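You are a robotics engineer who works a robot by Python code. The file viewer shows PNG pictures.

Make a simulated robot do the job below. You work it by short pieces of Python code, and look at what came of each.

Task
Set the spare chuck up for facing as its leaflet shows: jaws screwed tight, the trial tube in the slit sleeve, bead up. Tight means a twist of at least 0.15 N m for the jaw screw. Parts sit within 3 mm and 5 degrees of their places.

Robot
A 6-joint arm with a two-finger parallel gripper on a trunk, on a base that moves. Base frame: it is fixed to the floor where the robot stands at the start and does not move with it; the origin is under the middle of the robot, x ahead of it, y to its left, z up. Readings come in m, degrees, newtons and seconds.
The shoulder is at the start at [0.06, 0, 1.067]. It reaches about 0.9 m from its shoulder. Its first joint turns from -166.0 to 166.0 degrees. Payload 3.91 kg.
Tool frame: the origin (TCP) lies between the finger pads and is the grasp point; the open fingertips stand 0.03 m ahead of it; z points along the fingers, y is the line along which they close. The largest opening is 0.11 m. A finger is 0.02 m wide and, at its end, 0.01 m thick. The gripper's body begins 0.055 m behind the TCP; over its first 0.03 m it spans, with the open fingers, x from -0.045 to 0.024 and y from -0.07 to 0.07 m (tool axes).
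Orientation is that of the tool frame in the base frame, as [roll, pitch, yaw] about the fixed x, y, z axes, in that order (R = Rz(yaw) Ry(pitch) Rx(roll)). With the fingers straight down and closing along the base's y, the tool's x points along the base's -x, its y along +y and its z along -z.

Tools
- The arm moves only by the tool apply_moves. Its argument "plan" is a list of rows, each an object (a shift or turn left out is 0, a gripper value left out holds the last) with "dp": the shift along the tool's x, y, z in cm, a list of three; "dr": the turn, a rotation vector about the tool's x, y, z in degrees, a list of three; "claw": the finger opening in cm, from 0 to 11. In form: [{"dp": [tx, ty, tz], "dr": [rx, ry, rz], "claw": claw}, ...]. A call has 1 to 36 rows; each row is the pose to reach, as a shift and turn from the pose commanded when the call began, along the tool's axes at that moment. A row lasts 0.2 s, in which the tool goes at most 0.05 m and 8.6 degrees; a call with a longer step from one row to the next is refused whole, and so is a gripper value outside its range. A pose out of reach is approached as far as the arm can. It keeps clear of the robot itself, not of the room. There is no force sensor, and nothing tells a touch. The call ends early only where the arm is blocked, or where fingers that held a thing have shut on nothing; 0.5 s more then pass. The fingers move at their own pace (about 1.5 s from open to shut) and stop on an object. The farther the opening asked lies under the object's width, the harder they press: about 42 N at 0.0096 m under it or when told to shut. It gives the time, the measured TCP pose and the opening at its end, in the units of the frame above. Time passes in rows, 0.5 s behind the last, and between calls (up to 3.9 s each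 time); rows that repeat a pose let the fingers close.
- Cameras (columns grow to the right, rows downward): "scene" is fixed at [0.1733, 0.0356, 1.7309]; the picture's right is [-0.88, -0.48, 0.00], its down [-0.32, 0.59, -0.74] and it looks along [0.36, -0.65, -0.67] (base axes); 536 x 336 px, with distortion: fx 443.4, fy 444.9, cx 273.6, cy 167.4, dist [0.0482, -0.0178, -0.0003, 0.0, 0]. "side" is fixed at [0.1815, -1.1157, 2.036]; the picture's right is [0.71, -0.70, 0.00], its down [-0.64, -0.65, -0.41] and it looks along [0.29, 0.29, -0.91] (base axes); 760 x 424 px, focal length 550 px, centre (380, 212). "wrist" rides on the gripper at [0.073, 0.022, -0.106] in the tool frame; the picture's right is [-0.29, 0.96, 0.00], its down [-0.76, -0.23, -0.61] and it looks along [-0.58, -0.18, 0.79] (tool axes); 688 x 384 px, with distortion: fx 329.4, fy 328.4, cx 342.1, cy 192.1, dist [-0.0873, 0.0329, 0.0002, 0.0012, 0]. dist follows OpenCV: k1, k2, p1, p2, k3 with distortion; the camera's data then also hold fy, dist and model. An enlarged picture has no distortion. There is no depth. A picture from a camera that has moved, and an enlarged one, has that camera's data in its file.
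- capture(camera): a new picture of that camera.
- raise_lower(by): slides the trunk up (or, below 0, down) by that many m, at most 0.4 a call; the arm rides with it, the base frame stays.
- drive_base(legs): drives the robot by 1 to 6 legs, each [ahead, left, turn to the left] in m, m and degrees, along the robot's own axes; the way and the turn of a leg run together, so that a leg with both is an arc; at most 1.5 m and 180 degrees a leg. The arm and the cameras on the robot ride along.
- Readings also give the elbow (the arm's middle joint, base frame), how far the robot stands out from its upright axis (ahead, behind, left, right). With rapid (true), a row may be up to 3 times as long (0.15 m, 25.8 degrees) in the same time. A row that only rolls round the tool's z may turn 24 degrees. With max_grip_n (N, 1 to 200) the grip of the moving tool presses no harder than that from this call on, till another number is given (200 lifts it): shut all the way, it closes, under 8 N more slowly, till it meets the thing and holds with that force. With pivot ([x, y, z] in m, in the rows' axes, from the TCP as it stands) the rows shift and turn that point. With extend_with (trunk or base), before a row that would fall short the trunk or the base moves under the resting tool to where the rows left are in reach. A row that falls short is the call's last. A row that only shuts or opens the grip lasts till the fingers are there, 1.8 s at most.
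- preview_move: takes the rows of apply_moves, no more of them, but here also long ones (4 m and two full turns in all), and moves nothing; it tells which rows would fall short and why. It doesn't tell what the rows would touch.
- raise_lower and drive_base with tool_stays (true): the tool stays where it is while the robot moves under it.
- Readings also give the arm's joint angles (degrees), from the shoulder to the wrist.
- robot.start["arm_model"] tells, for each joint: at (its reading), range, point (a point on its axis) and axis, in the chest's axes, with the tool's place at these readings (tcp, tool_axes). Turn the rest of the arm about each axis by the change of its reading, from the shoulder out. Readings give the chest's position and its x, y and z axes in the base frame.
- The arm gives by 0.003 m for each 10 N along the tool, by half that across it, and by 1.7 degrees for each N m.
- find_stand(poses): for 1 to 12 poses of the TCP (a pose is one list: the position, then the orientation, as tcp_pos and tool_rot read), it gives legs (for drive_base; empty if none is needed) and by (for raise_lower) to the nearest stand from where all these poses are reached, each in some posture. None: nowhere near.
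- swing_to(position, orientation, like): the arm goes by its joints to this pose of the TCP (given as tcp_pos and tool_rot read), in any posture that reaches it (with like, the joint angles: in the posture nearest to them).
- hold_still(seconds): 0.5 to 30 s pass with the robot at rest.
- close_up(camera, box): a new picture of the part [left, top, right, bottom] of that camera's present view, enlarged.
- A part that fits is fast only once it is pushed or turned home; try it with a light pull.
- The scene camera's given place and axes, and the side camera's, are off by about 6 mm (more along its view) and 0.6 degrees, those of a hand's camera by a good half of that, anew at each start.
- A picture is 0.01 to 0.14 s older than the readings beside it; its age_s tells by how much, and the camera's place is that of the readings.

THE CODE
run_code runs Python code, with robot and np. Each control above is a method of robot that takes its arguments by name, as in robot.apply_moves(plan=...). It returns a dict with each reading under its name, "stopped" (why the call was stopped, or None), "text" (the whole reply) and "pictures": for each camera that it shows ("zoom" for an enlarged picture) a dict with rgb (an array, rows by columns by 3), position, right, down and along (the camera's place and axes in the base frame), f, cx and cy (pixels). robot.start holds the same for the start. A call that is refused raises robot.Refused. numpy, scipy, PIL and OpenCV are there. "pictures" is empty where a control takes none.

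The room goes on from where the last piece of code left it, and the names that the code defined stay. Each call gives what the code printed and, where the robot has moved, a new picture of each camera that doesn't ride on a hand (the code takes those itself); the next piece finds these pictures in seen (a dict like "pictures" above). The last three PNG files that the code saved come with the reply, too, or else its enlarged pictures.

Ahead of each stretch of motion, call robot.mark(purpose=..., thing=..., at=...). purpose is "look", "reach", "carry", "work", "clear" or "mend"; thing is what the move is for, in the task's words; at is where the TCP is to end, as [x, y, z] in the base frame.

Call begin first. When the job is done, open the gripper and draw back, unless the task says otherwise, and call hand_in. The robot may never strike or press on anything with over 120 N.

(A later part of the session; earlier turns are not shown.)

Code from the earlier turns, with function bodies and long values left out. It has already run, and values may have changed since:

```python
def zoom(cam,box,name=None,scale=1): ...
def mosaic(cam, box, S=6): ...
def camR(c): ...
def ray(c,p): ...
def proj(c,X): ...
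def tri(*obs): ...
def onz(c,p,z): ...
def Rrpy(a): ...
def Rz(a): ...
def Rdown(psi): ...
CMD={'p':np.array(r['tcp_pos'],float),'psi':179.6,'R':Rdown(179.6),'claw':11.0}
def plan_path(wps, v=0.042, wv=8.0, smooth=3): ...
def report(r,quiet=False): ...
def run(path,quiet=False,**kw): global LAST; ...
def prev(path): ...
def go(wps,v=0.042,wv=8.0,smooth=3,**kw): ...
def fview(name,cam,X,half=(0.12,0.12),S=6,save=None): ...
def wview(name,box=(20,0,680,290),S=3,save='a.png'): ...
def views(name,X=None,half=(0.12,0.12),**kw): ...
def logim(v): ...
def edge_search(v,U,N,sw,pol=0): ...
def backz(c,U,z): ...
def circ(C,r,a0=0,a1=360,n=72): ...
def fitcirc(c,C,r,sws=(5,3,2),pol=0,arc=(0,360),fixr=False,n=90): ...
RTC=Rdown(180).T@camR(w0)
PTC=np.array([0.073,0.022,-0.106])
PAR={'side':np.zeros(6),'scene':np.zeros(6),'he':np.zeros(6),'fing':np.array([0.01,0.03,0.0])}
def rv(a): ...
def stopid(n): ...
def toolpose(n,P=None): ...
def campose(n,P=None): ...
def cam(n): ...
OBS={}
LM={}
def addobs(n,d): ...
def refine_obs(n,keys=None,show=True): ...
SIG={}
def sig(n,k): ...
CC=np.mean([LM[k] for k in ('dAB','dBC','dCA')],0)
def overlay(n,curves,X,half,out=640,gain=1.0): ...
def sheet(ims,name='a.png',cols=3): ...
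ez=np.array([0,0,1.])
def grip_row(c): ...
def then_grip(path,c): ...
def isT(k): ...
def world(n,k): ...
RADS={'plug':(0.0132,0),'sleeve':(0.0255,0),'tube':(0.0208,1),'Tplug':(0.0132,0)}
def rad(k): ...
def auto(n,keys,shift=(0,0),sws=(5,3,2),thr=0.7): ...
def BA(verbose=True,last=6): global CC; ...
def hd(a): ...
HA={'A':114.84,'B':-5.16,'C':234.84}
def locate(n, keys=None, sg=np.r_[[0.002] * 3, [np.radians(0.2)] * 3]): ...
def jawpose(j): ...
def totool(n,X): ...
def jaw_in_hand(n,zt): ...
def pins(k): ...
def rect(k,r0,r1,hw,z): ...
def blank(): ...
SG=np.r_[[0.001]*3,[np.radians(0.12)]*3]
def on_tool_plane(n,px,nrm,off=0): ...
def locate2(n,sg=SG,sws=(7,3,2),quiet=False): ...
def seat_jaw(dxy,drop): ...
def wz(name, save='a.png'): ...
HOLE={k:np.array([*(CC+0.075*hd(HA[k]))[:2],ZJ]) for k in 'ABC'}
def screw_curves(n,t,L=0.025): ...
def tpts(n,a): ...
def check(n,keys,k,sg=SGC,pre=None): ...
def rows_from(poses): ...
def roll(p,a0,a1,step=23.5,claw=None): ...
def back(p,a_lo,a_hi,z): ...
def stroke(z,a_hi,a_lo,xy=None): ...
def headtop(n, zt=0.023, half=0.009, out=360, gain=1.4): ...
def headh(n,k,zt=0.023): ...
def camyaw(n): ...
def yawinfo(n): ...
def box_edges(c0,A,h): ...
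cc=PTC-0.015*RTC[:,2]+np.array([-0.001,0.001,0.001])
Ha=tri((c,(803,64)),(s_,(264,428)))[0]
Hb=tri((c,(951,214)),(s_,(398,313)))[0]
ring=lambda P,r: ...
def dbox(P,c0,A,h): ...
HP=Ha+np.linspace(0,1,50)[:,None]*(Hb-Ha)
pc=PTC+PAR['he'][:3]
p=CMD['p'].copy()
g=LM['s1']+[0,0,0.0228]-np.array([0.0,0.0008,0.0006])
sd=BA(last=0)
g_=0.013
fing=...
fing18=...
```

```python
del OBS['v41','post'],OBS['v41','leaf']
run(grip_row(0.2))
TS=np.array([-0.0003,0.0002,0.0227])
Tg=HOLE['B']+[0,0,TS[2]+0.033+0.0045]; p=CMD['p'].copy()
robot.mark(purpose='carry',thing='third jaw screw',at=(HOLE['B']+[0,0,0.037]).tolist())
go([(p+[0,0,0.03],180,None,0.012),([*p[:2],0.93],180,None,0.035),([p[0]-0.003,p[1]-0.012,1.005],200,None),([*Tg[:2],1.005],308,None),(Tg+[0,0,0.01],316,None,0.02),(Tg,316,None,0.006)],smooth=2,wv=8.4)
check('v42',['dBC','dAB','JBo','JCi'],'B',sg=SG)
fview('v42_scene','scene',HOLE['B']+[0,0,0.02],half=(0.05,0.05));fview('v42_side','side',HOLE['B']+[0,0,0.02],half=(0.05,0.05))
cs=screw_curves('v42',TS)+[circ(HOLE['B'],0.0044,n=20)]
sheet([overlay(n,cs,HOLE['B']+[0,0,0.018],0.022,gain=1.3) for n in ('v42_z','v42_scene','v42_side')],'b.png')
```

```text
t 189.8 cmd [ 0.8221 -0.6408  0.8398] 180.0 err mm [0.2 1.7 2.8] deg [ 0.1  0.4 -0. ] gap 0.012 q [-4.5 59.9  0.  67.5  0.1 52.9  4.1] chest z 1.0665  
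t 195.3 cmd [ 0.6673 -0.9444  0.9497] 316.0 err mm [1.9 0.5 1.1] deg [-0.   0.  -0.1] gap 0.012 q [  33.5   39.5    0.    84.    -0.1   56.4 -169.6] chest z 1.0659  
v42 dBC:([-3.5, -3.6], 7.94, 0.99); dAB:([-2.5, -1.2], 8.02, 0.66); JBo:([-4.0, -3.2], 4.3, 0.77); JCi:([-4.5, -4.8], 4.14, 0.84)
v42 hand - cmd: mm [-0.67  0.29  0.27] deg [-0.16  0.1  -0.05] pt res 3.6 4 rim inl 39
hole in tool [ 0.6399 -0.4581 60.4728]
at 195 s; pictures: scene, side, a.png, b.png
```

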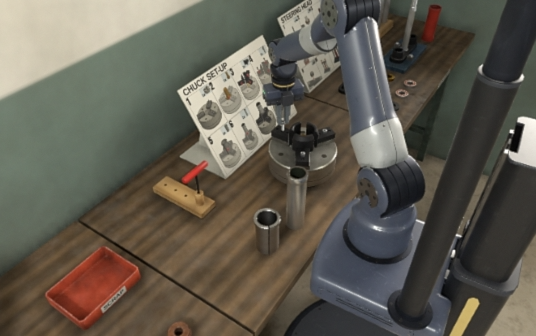

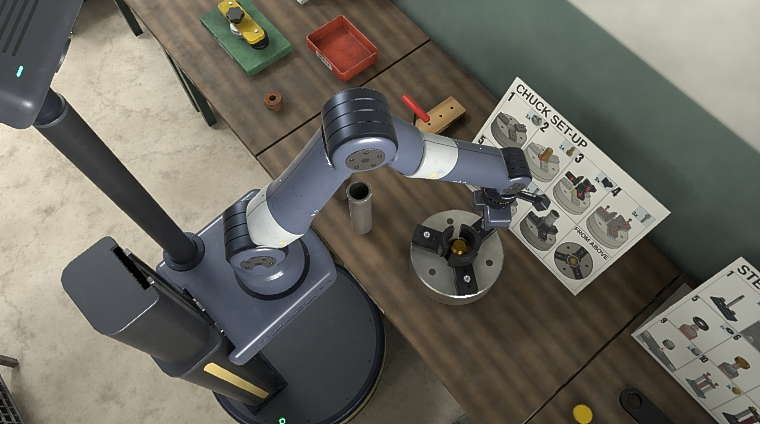

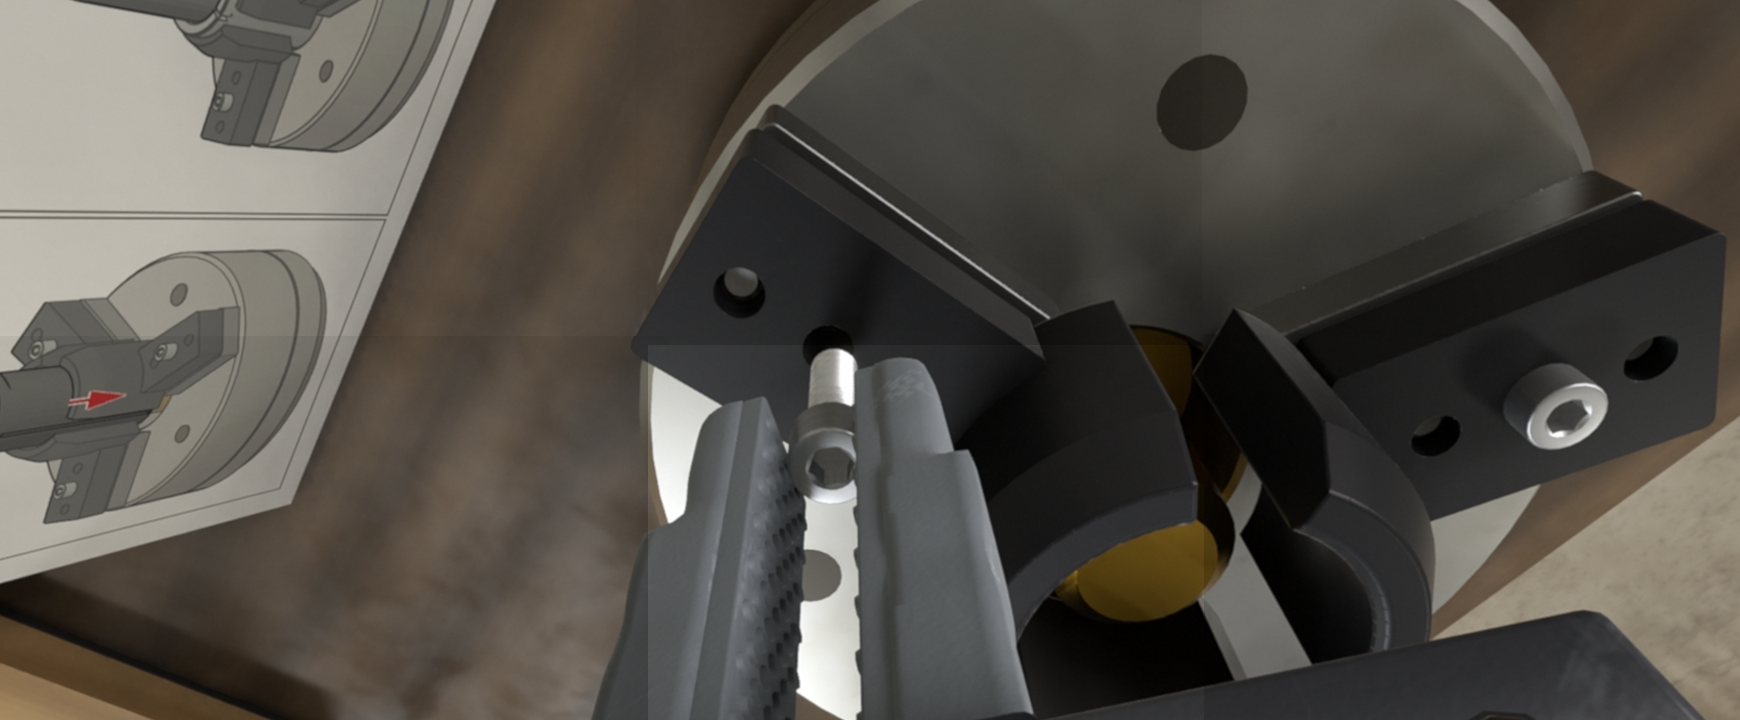

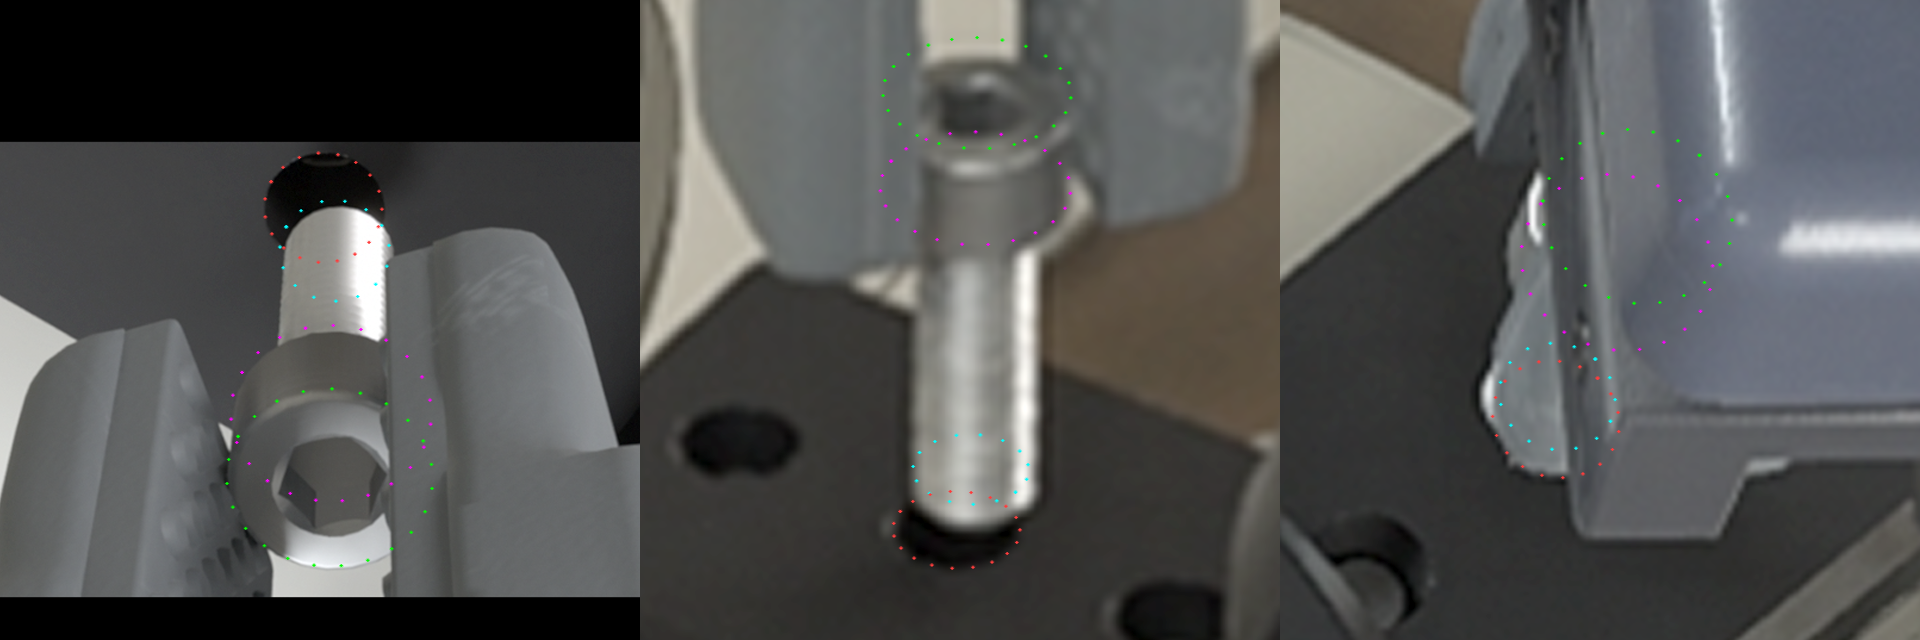

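```python
TS=np.array([-0.0012,0.0001,0.0238])
psi=CMD['psi']; go([(CMD['p']+CMD['R']@[0.0016,-0.0006,0.002],psi,None,0.0015)],smooth=1)
check('v43',['dBC','dAB','JBo'],'B',sg=SG)
fview('v43_scene','scene',HOLE['B']+[0,0,0.02],half=(0.05,0.05))
cs=screw_curves('v43',TS)+[circ(HOLE['B'],0.0044,n=20)]
sheet([overlay(n,cs,HOLE['B']+[0,0,0.018],0.022,gain=1.3) for n in ('v43_z','v43_scene')],'a.png',cols=2)
```

```text
t 196.5 cmd [ 0.6689 -0.9451  0.9477] 316.0 err mm [1.  0.7 1.1] deg [-0.   0.  -0.1] gap 0.012 q [  33.4   39.9    0.    83.7   -0.1   56.3 -169.5] chest z 1.0659  
v43 dBC:([-1.6, -2.4], 7.94, 0.99); dAB:([-0.5, -0.8], 8.05, 0.67); JBo:([-1.1, -2.1], 4.31, 0.76)
v43 hand - cmd: mm [-0.38  0.3   0.18] deg [-0.13 -0.05 -0.07] pt res 0.6 3 rim inl 71
hole in tool [-1.2464  0.5022 58.3787]
at 197 s; pictures: scene, side, a.png
```

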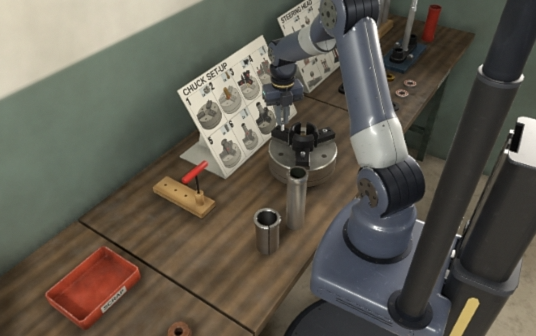

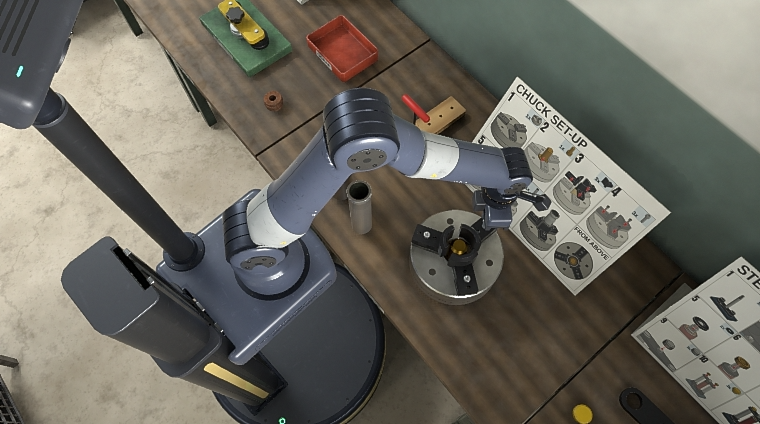

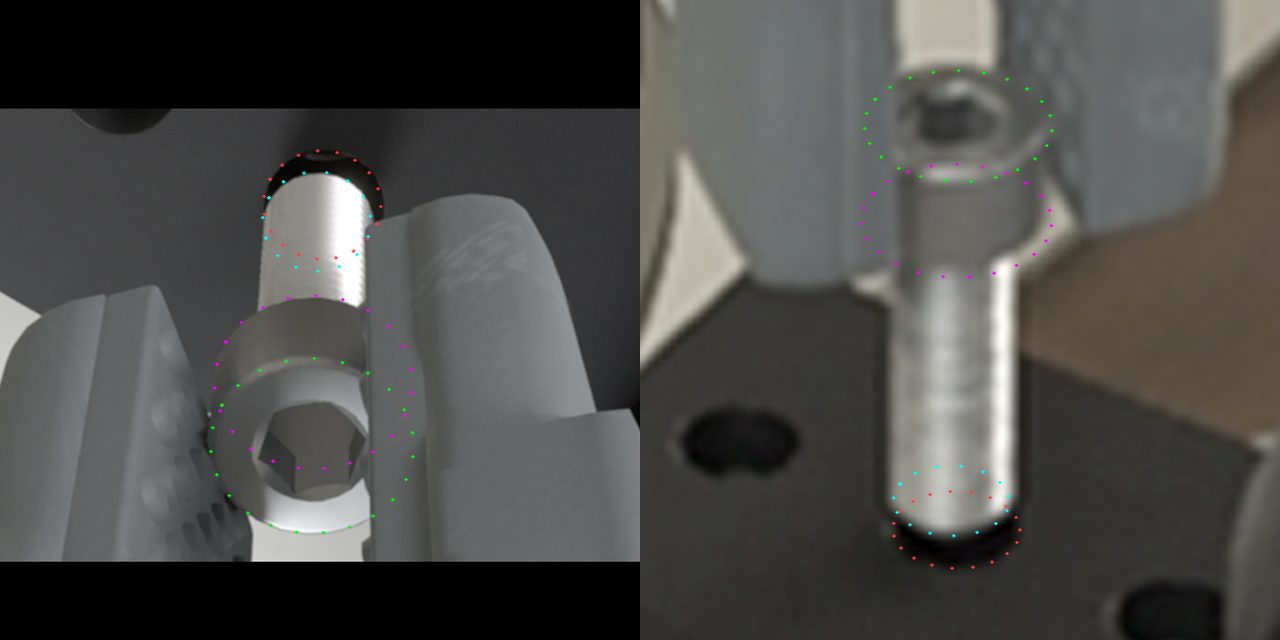

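```python
p0=CMD['p'].copy()
go([(p0-[0,0,0.006],psi,None,0.003),(p0-[0,0,0.0228],psi,None,0.0045)],smooth=1)
check('v44',['dBC','dAB','JBo'],'B')
fview('v44_scene','scene',HOLE['B']+[0,0,0.02],half=(0.05,0.05))
cs=screw_curves('v44',TS)+[circ(HOLE['B'],0.0044,n=20)]
sheet([overlay(n,cs,HOLE['B']+[0,0,0.01],0.022,gain=1.3) for n in ('v44_z','v44_scene')],'a.png',cols=2)
```

```text
t 198.1 cmd [ 0.6689 -0.9451  0.9249] 316.0 err mm [1.5 0.6 4.6] deg [-0.07 -0.07 -0.1 ] gap 0.012 q [  33.5   42.1    0.    84.4   -0.1   53.3 -169.6] chest z 1.066  
v44 dBC:([-2.7, 1.4], 8.0, 1.0); dAB:([-3.2, 4.1], 8.17, 0.73); JBo:([-5.4, 3.8], 4.35, 0.72)
v44 hand - cmd: mm [-0.59 -0.26  1.92] deg [-0.11  0.05 -0.07] pt res 0.5 3 rim inl 66
hole in tool [-1.3791 -0.0698 37.3187]
at 198 s; pictures: scene, side, a.png
```

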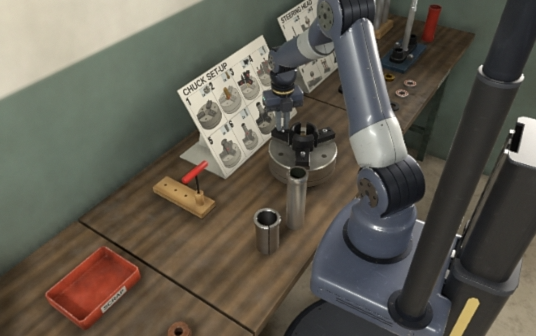

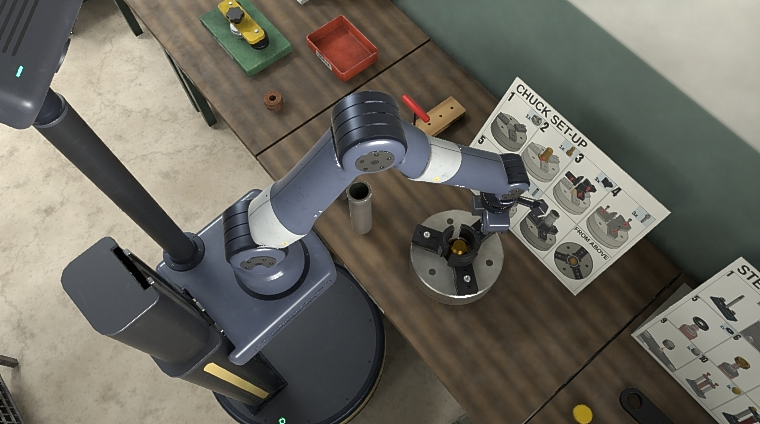

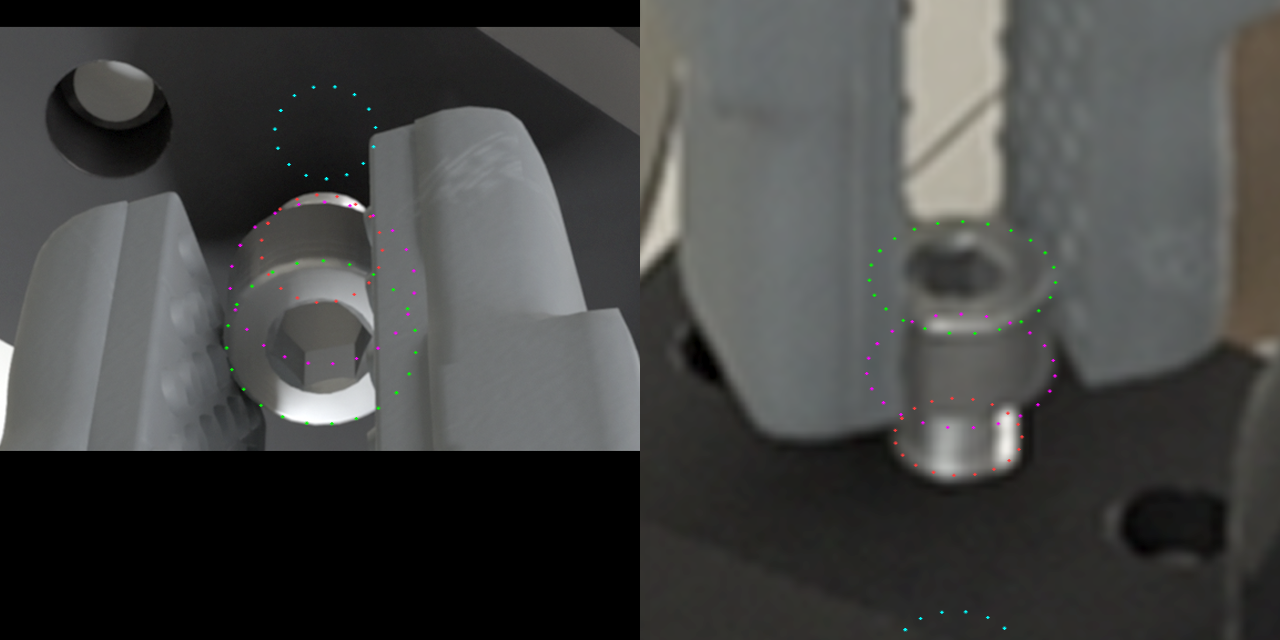

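```python
ecc=np.array([-0.0011,0,0]); ctr=CMD['p']+CMD['R']@ecc
robot.mark(purpose='work',thing='third jaw screw',at=ctr.tolist())
run([(ctr-Rdown(a)@ecc,a,None) for _,a,_ in roll(ctr,316,-24)],rapid=True)
check('v45',['dBC','JBo','JCi'],'B'); headh('v45','B',0.0225); yawinfo('v45')
sheet([headtop(n+'_z',0.0235) for n in ('v44','v45')],'a.png',cols=2)
```

```text
t 201.7 cmd [ 0.6691 -0.9448  0.9249] -24.0 err mm [0.9 0.4 2.3] deg [ 0.01 -0.22 -0.1 ] gap 0.0119 q [ 33.5  42.1   0.   84.6   0.2  53.1 170.1] chest z 1.0659  
v45 dBC:([-2.4, -0.6], 8.0, 1.0); JBo:([-4.3, -1.8], 4.32, 0.73); JCi:([-2.4, 4.2], 4.46, 0.16) REJ
v45 hand - cmd: mm [-0.82 -0.14  0.63] deg [-0.13 -0.24 -0.01] pt res 0.4 2 rim inl 123
hole in tool [-1.2495 -0.0822 36.0291]
v45 head above jaw 12.14 in tool [-1.24  0.07 23.88] 0.84
v45 yaw lag -0.18 -0.1 -0.12
at 202 s; pictures: scene, side, a.png
```

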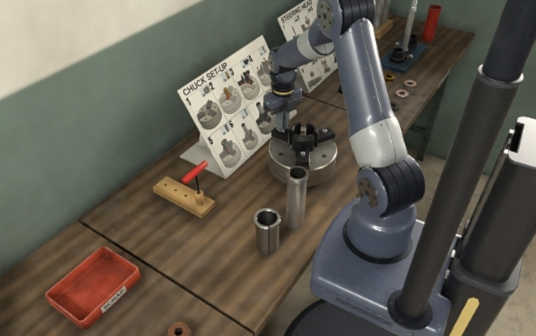

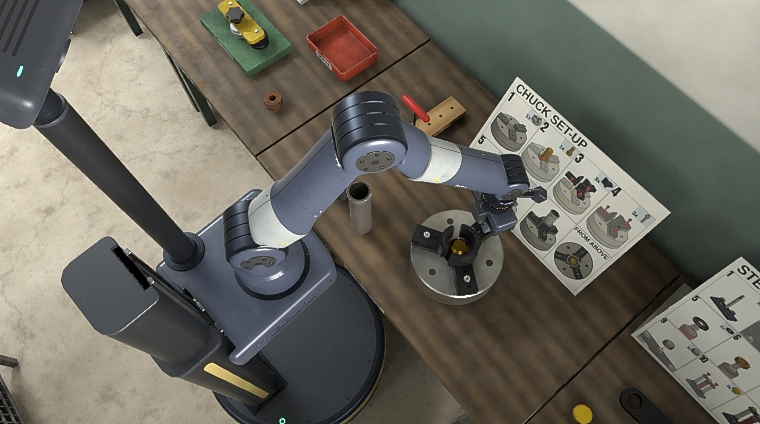

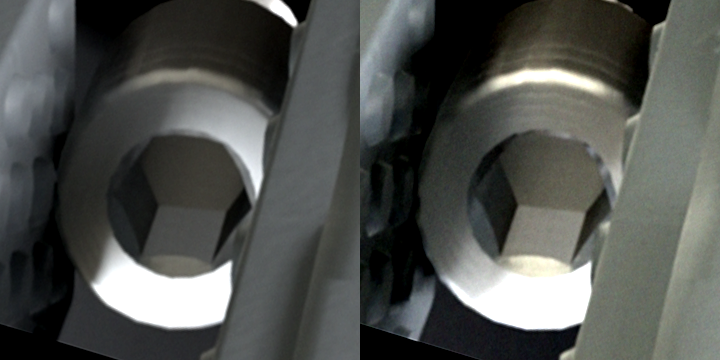

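```python
ims=[headtop('v45_z',0.0235)]
for i,z in enumerate((0.9232,0.9226,0.9221,0.9217)):
    run(stroke(z,316,-24,xy=ctr[:2])); n=f'v{46+i}'
    check(n,['dBC','JBo'],'B',pre=[-0.0006,0,-0.0007,0,0,0]); headh(n,'B',0.022+0.0005*i); yawinfo(n); ims.append(headtop(n+'_z',0.023))
run(stroke(0.9214,166,-24)); check('v50',['dBC','JBo'],'B',pre=[-0.0006,0,-0.0004,0,0,0]); headh('v50','B',0.0235); yawinfo('v50'); ims.append(headtop('v50_z',0.0235))
sheet(ims,'b.png',cols=3)
```

```text
t 209.9 cmd [ 0.6681 -0.9444  0.9232] -24.0 err mm [1.3 1.1 0.6] deg [-0.04 -0.09 -0.2 ] gap 0.0116 q [ 33.6  42.3   0.   84.9   0.1  52.6 170.2] chest z 1.0658  
v46 dBC:([-1.4, -0.9], 7.99, 0.98); JBo:([-2.6, -0.6], 4.32, 0.76)
v46 hand - cmd: mm [-1.06 -0.01 -0.95] deg [-0.18 -0.2  -0.13] pt res 0.5 2 rim inl 125
hole in tool [ 0.1482 -0.1009 32.7695]
v46 head above jaw 11.18 in tool [ 0.15  0.06 21.59] 0.7
v46 yaw lag -0.23 -0.2 -0.26
t 218.1 cmd [ 0.6681 -0.9444  0.9226] -24.0 err mm [1.5 1.  0.9] deg [-0.12 -0.27  0.1 ] gap 0.0114 q [ 33.5  42.3   0.   85.    0.1  52.3 170. ] chest z 1.0659  
v47 dBC:([-2.4, 3.1], 8.0, 0.99); JBo:([-1.4, 0.3], 4.32, 0.76)
v47 hand - cmd: mm [-0.81 -0.19 -0.62] deg [-0.21 -0.29  0.18] pt res 0.5 2 rim inl 120
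hole in tool [-0.2155 -0.1489 32.4931]
v47 head above jaw 9.98 in tool [-0.21  0.03 22.51] 0.84
v47 yaw lag 0.08 0.1 0.04
t 226.4 cmd [ 0.6681 -0.9444  0.9221] -24.0 err mm [ 1.3 -0.2 -0.2] deg [ 0.26  0.1  -0.  ] gap 0.0119 q [ 33.6  42.6   0.   84.8   0.2  52.7 170. ] chest z 1.0659  
v48 dBC:([0.4, -0.5], 8.02, 0.97); JBo:([-2.9, -0.7], 4.35, 0.66)
v48 hand - cmd: mm [-1.23  0.09 -1.58] deg [-0.05 -0.08 -0.  ] pt res 0.3 2 rim inl 130
hole in tool [ 0.4391 -0.0297 31.0417]
v48 head above jaw 8.86 in tool [ 0.42  0.08 22.18] 0.8
v48 yaw lag -0.03 -0.0 -0.12
t 234.6 cmd [ 0.6681 -0.9444  0.9217] -24.0 err mm [ 1.6 -0.4  0.4] deg [ 0.1  -0.26 -0.2 ] gap 0.0117 q [ 33.6  42.5   0.   85.    0.3  52.4 170. ] chest z 1.0658  
v49 dBC:([-0.3, 1.2], 8.01, 0.98); JBo:([-1.8, 0.5], 4.31, 0.78)
v49 hand - cmd: mm [-0.89 -0.18 -0.91] deg [-0.03 -0.28 -0.07] pt res 0.4 2 rim inl 121
hole in tool [-0.084  -0.0838 31.3077]
v49 head above jaw 7.57 in tool [-0.09  0.03 23.74] 0.81
v49 yaw lag -0.31 -0.2 -0.18
t 240.2 cmd [ 0.6681 -0.9444  0.9214] -24.0 err mm [2.  0.2 1.4] deg [-0.09  0.04  0.1 ] gap 0.0116 q [ 33.4  42.4   0.   84.8  -0.2  52.7 170.3] chest z 1.0659  
v50 dBC:([-5.4, -2.7], 7.91, 1.0); JBo:([-1.8, -4.8], 4.25, 0.62)
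v50 hand - cmd: mm [-1.01  0.04  0.64] deg [-0.3  -0.03  0.13] pt res 0.3 2 rim inl 137
hole in tool [ 0.1829 -0.1288 32.5626]
v50 head above jaw 7.01 in tool [ 0.14  0.07 25.55] 0.69
v50 yaw lag 0.04 0.1 0.02
at 240 s; pictures: scene, side, a.png, b.png
```

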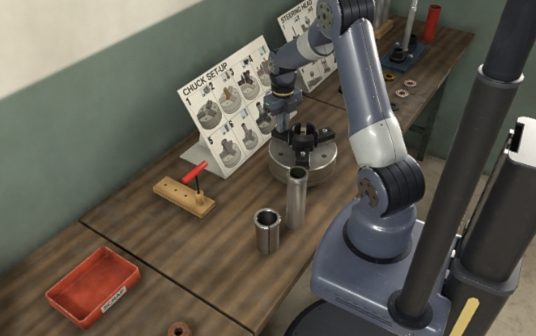

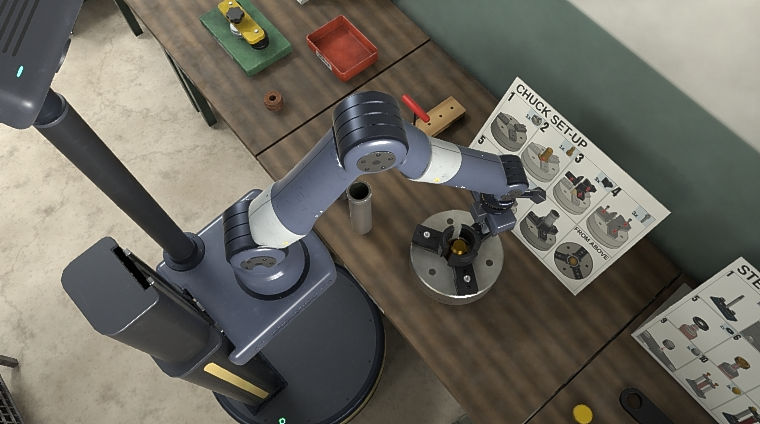

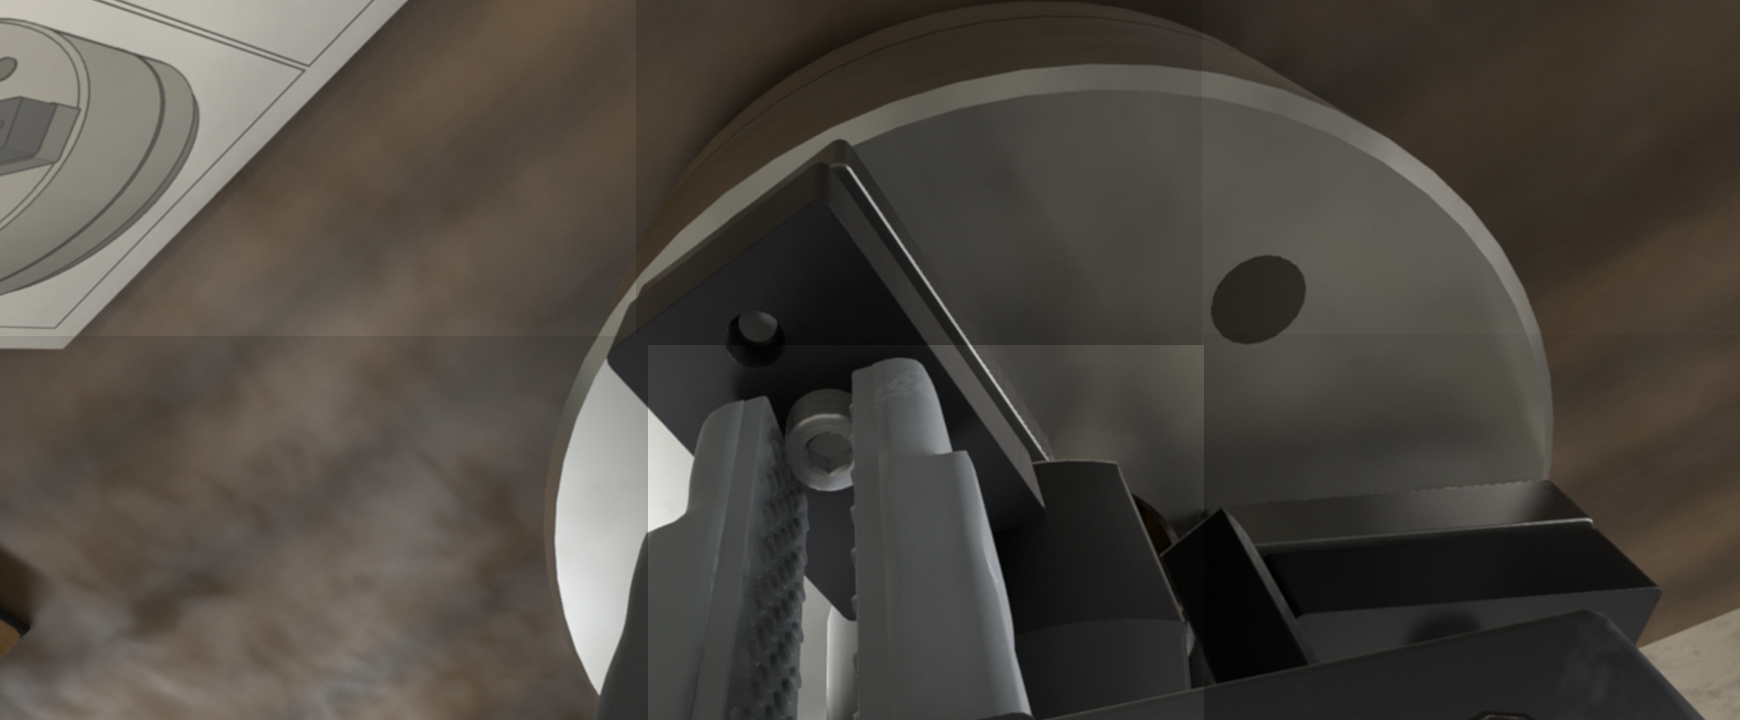

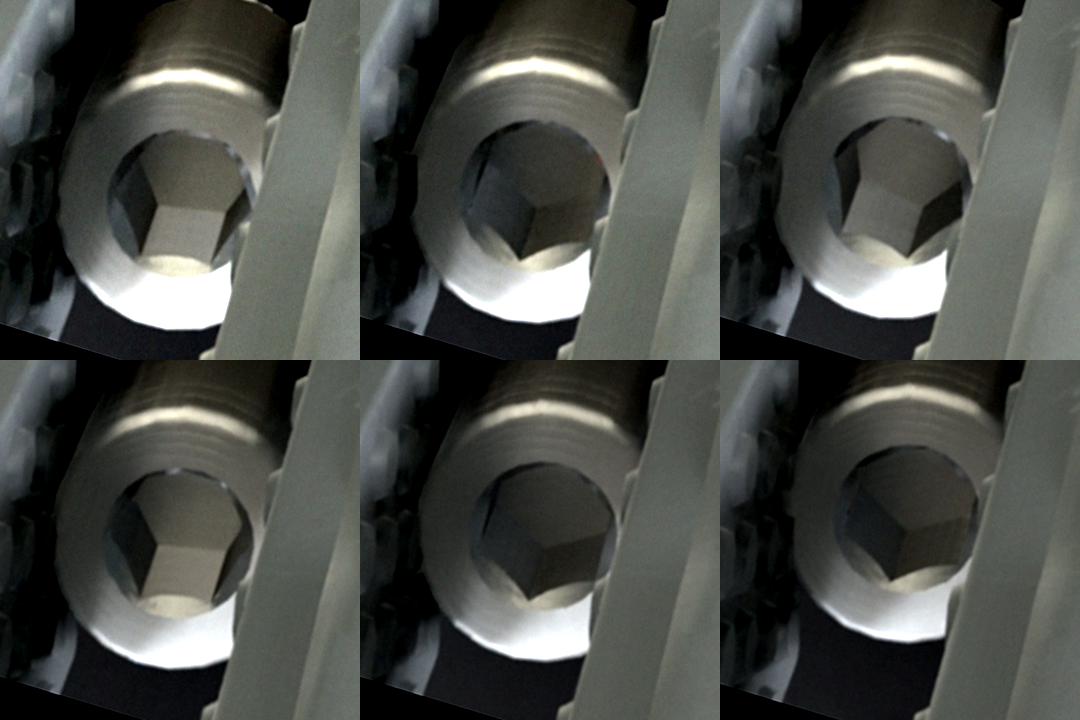

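```python
for key in [kk for kk in OBS if kk[0] in [f'v{i}' for i in range(42,51)]]: del OBS[key]
p=CMD['p'].copy()
robot.mark(purpose='clear',thing='third jaw screw',at=[*p[:2],0.985])
run(grip_row(1.9))
c=cam('side0');s_=cam('scene0')
Ha=tri((c,(803,64)),(s_,(264,428)))[0]; Hb=tri((c,(951,214)),(s_,(398,313)))[0]; HK=(Ha+Hb)/2; print(HK,LM['post'])
g=np.array([*LM['post'][:2],HK[2]+0.004])-[0,0.0007,0.0005]
robot.mark(purpose='reach',thing='hex key',at=g.tolist())
run(plan_path([([*p[:2],0.94],-23,None,0.015),([*p[:2],0.985],-10,None,0.03),([*g[:2],1.0],80,3.4),([*g[:2],0.96],84.6,None,0.025),(g+[0,0,0.008],84.6,None,0.016),(g,84.6,None,0.008)],smooth=2,wv=8.4))
views('v51',X=HK-[0,0,0.03])
fview('h_side','side',CC+[0,0,0.03],half=(0.13,0.13),save='c.png');fview('h_scene','scene',CC+[0,0,0.03],half=(0.13,0.13));
```

```text
t 240.8 cmd [ 0.6681 -0.9444  0.9214] -24.0 err mm [2.  0.6 1.2] deg [-0.14  0.17  0.  ] gap 0.0195 q [ 33.4  42.5   0.   84.8  -0.2  52.8 170.3] chest z 1.0659  
[ 0.768  -0.6352  0.9235] [ 0.768  -0.6353  0.8443]
t 245.1 cmd [ 0.768 -0.636  0.927] 84.6 err mm [1.1 0.7 1. ] deg [0.11 0.09 0.3 ] gap 0.0343 q [ -5.5  44.5   0.   79.9   0.2  55.6 100.2] chest z 1.0674
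at 245 s; pictures: scene, side, a.png, b.png, c.png
```

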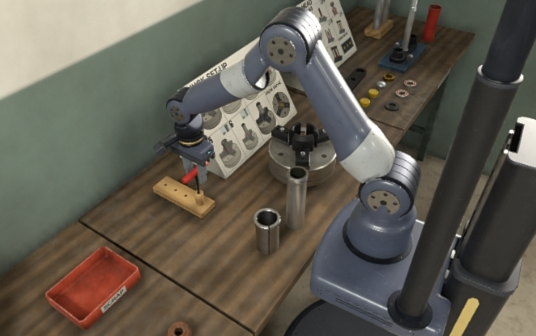

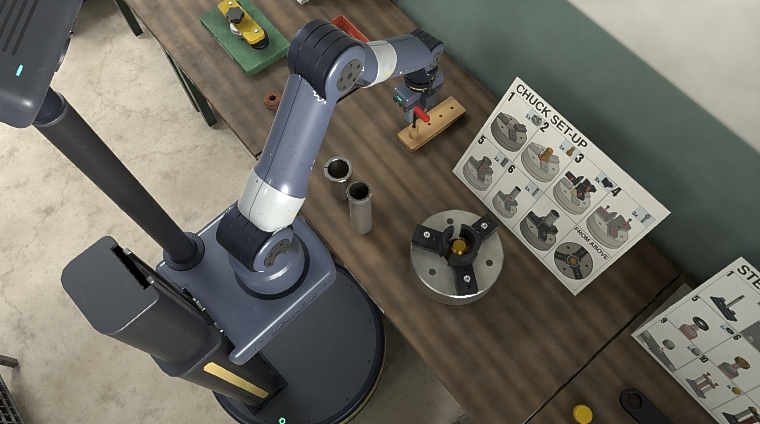

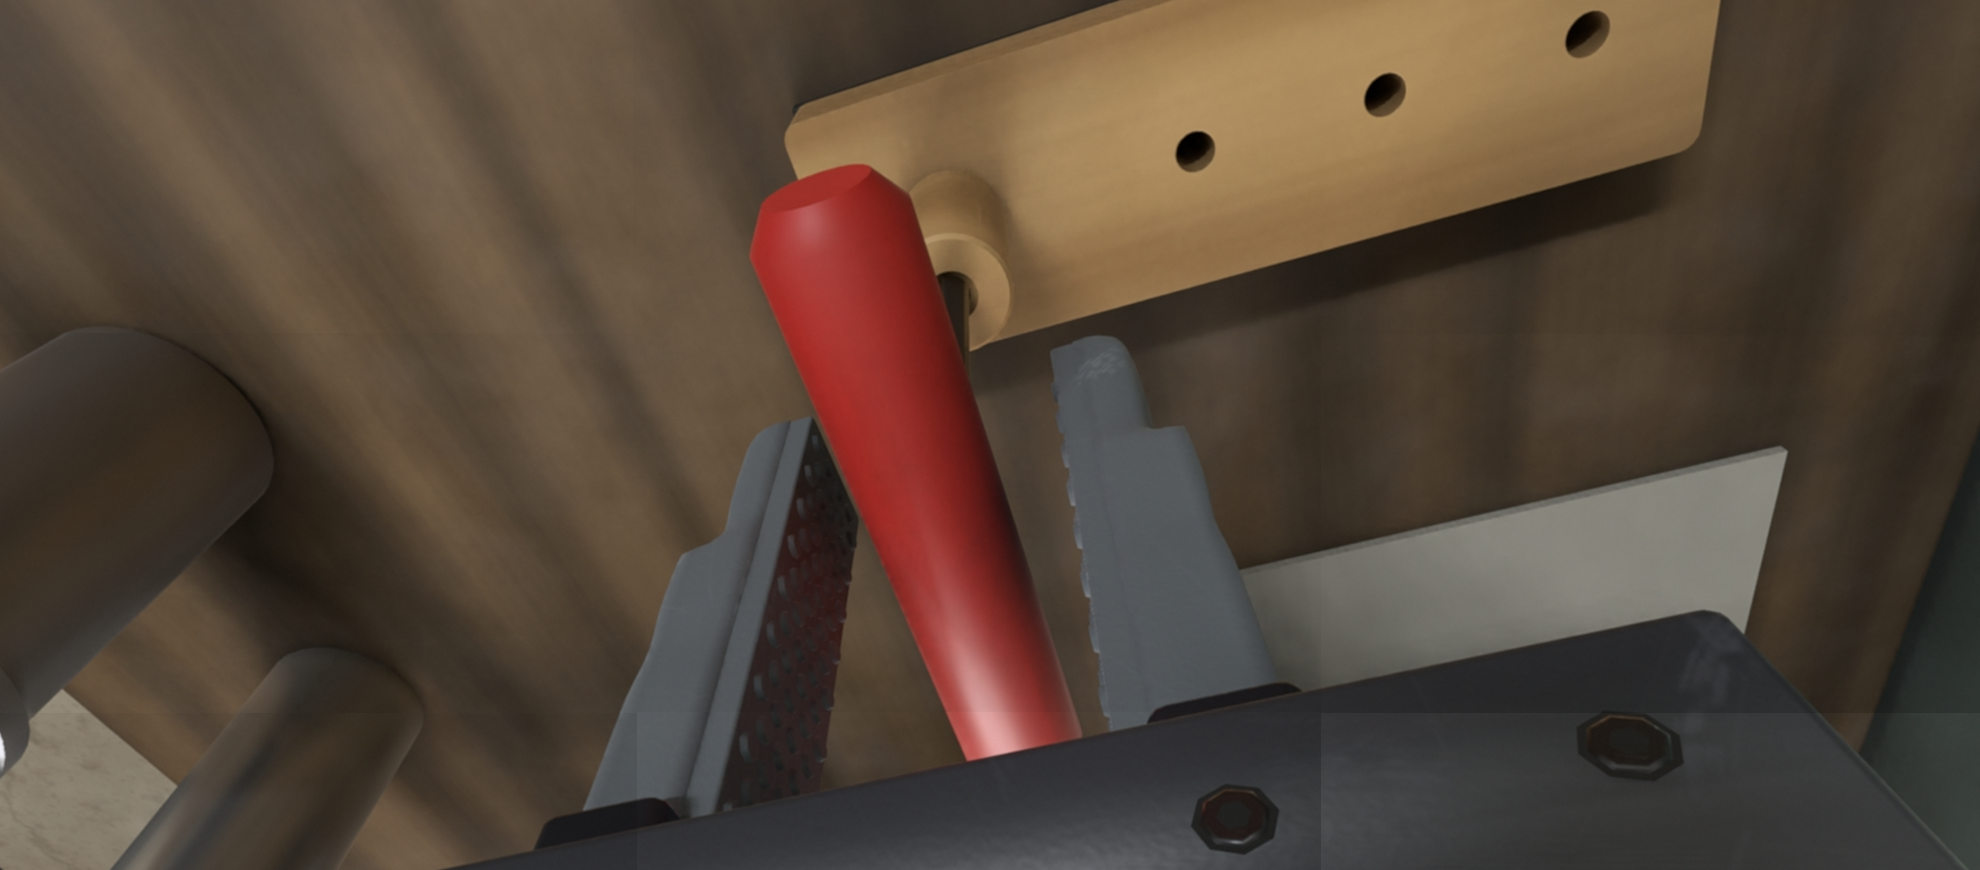

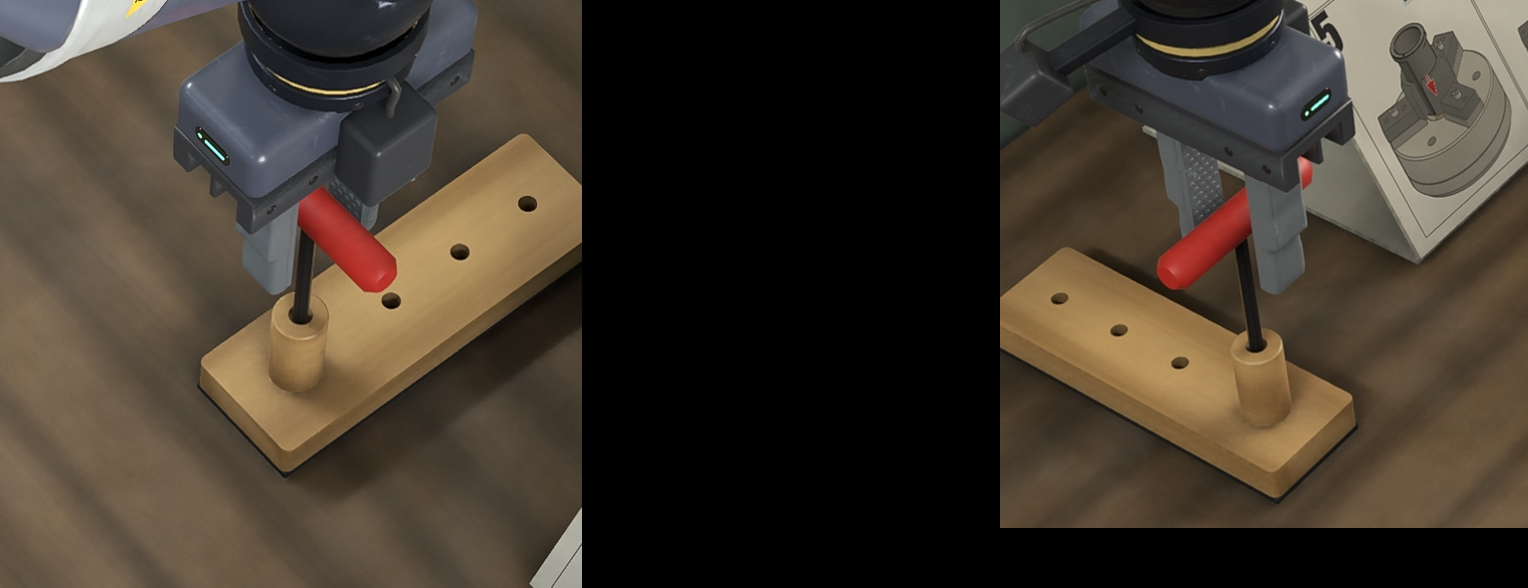

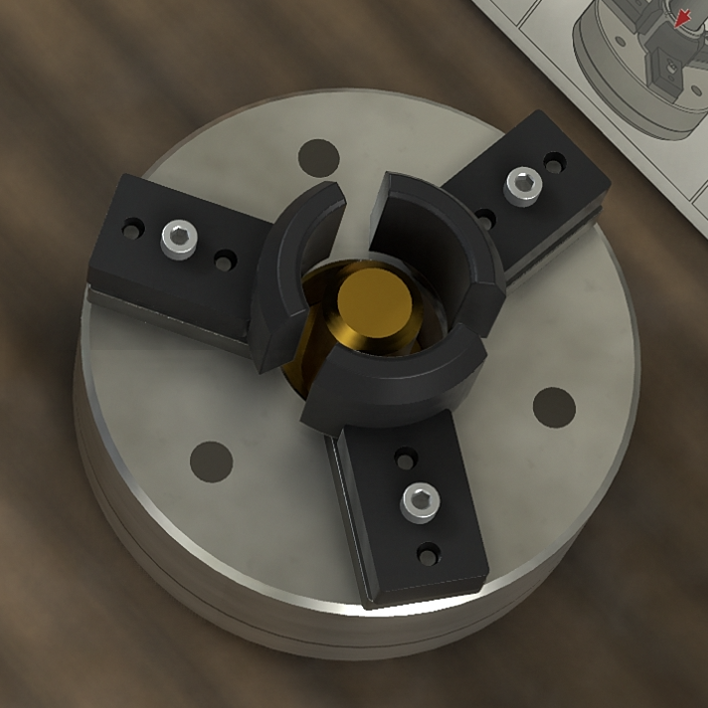

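```python
for i in '123': LM['r'+i]=LM['s'+i]-[0,0,0.0155]; RADS['r'+i]=(0.0043,1)
for n in ('v51_side','v51_scene'): auto(n,['r1','r2','r3'])
auto('v51',['r1','r2','r3'],sws=(10,4,2)); auto('v31',['r2']); auto('v32',['r2'])
for k in 'ABC': LM['S'+k]=CC+0.075*hd(HA[k])+[0,0,0.0397]; RADS['S'+k]=(0.0065,0)
for n in ('h_side','h_scene'): auto(n,['SA','SB','SC'],sws=(2.5,2,1.5),thr=0.6)
sd=BA(last=5)
for k in 'ABC': print(k,(LM['S'+k]-CC-0.075*hd(HA[k]))*1000)
print('post in tool',totool('v51',LM['post'])*1000)
def hexa(C,a,r=0.00346): return np.array([C+r*hd(a+60*i) for i in range(7)])
ims=[]
for n,zt in (('v30',0.024),('v40',0.024),('v50',0.0245)):
    ims.append(headtop(n+'_z',zt,half=0.006,out=600))
for n,a in (('v41',84.6),('v41',114.6),('v19',84.6)):
    P=LM['post']; ims.append(overlay(n,[hexa(P+[0,0,dz],a) for dz in (0.005,0.03)],P+[0,0,0.025],0.013,out=600,gain=2))
sheet(ims)
```

```text
v51_side r1:([0.2, 0.3], 4.16, 1.0); r2:([-0.2, -0.1], 4.14, 1.0); r3:([-0.3, -0.1], 4.15, 1.0)
v51_scene r1:([0.2, -0.0], 4.13, 1.0); r2:([-0.0, 0.0], 4.13, 1.0); r3:([0.1, -0.0], 4.15, 1.0)
v51 r1:([2.8, 0.1], 4.14, 1.0); r2:([3.1, 0.2], 4.15, 1.0); r3:([3.4, 0.9], 4.16, 1.0)
v31 r2:([-1.0, 0.8], 4.21, 1.0)
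v32 r2:([-0.2, -0.4], 4.23, 1.0)
h_side SA:([0.3, 0.3], 6.56, 1.0); SB:([-0.2, 0.7], 6.55, 1.0); SC:([-0.2, 0.0], 6.54, 1.0)
h_scene SA:([-0.3, 0.4], 6.77, 1.0); SB:([0.1, 0.6], 6.72, 0.96); SC:([-1.4, 1.3], 6.12, 0.6) REJ
v51_side rms 0.05 {} 
v51_scene rms 0.09 {} 
v51 rms 0.05 {} [-0.31  0.02 -0.24  0.    0.04  0.06]
h_side rms 0.02 {} 
h_scene rms 0.03 {} 
he [-2.1804  1.8756  5.3701] [-0.053  -0.237  -0.0529] sd [0.2107 0.1456 0.6131] [0.0477 0.0626 0.0447]
fing [0.0098 0.0296 0.001 ] G [0.0104 0.0291] [0.0557 0.0445]
CC [ 593.0788 -937.9834  857.6114]
A [ 0.1414 -0.0402 39.3269]
B [-0.0729 -0.088  39.3073]
C [-0.0954  0.0399 39.7616]
post in tool [ 0.6825  0.3695 82.5881]
at 245 s; pictures: a.png
```

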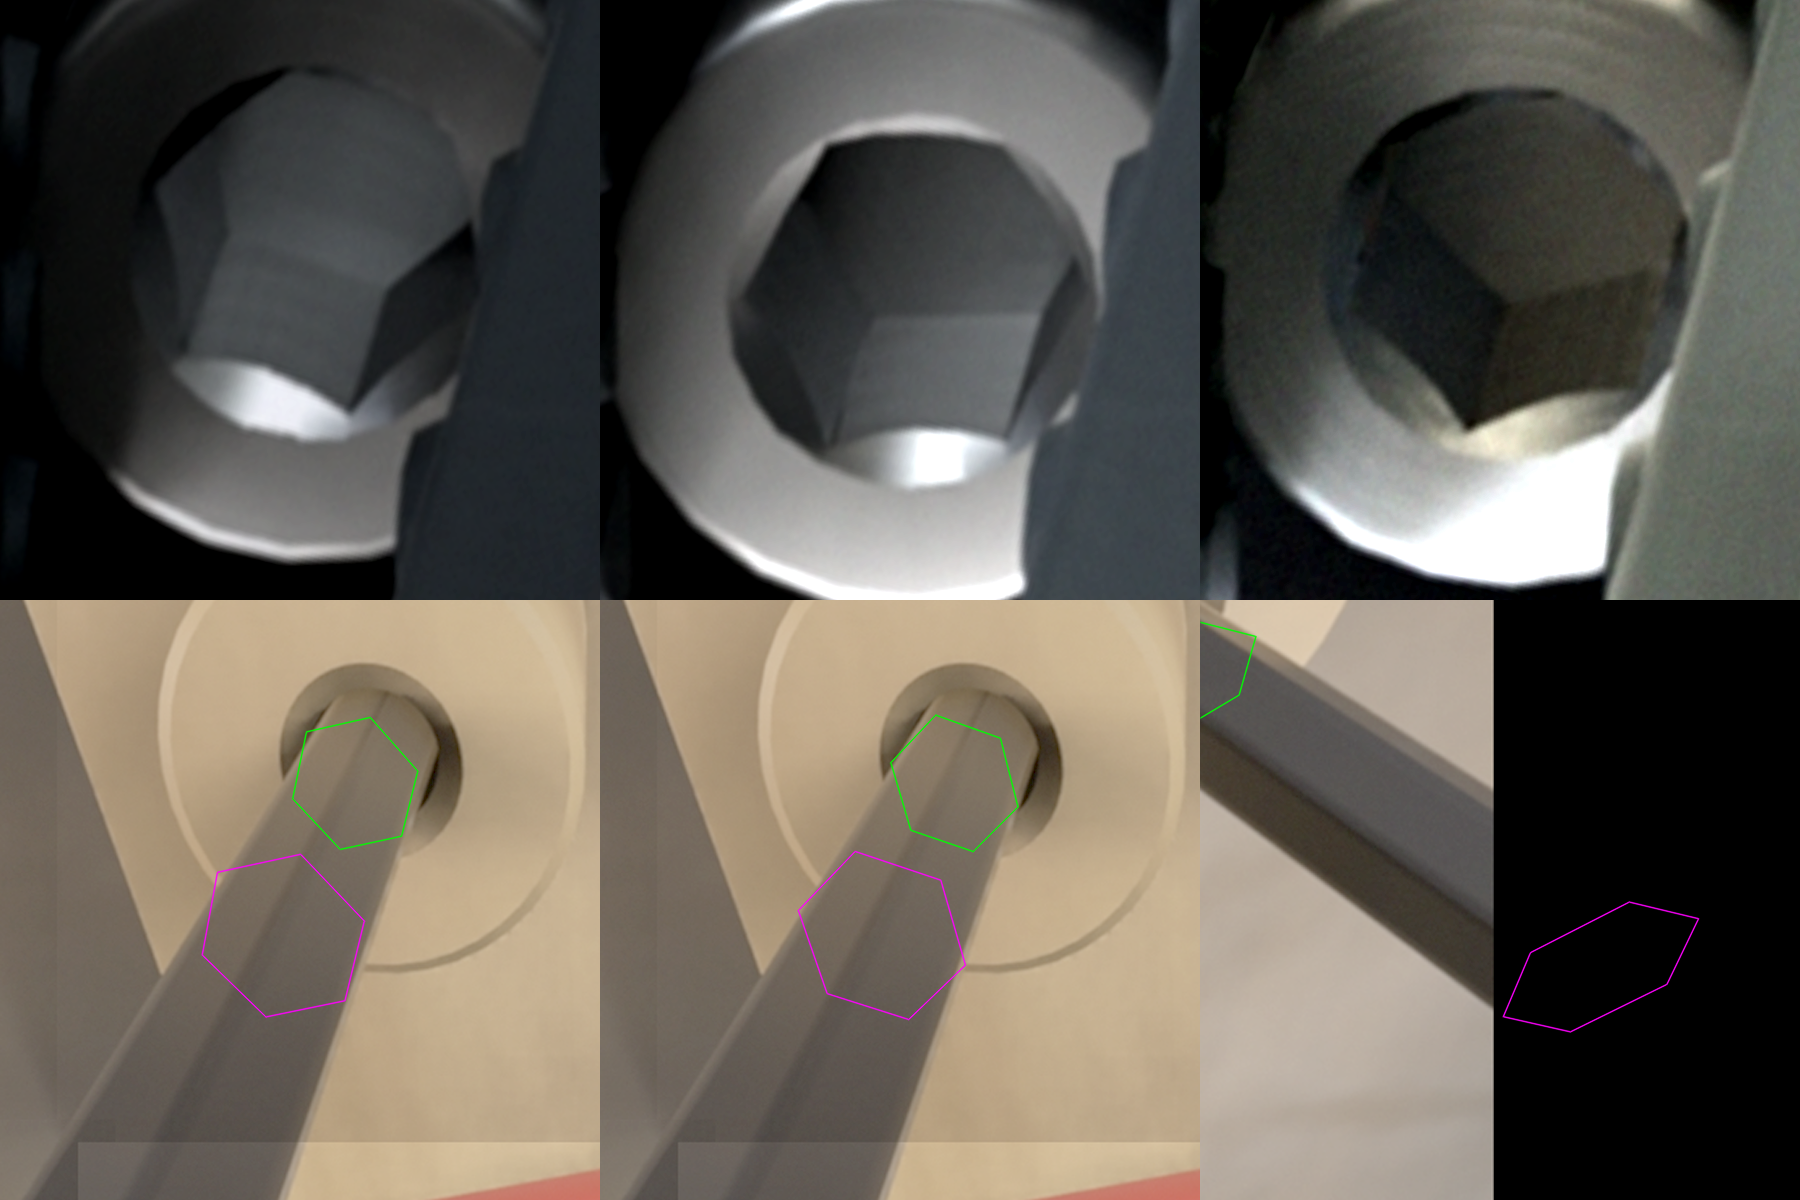

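```python
SH={k:CC+0.075*hd(HA[k])+[0,0,0.0397] for k in 'ABC'}; SANG={'A':61.0,'B':80.9,'C':42.5}
KEYHOME=CMD['p'].copy()
run(grip_row(0.4)); wz('v52_z',None)
p=CMD['p'].copy(); Tg=SH['B']+[0,0,0.149]
robot.mark(purpose='carry',thing='hex key',at=(SH['B']+[0,0,0.12]).tolist())
go([(p+[0,0,0.07],84.6,None,0.018),(p+[0,0,0.135],84,None,0.03),(Tg+[0,0,0.02],81,None),(Tg,80.9,None,0.012)],smooth=2)
views('v53',X=SH['B']+[0,0,0.06])
```

```text
t 245.9 cmd [ 0.768 -0.636  0.927] 84.6 err mm [1.1 0.7 1.3] deg [0.11 0.09 0.3 ] gap 0.0166 q [ -5.5  44.5   0.   79.8   0.1  55.7 100.2] chest z 1.0674  
t 250.5 cmd [ 0.6678 -0.9447  1.0463] 80.9 err mm [2.  1.2 0.3] deg [-0.08  0.11  0.2 ] gap 0.0166 q [33.4 31.7  0.  77.6 -0.1 70.6 65.2] chest z 1.0674
at 251 s; pictures: scene, side, a.png, b.png
```

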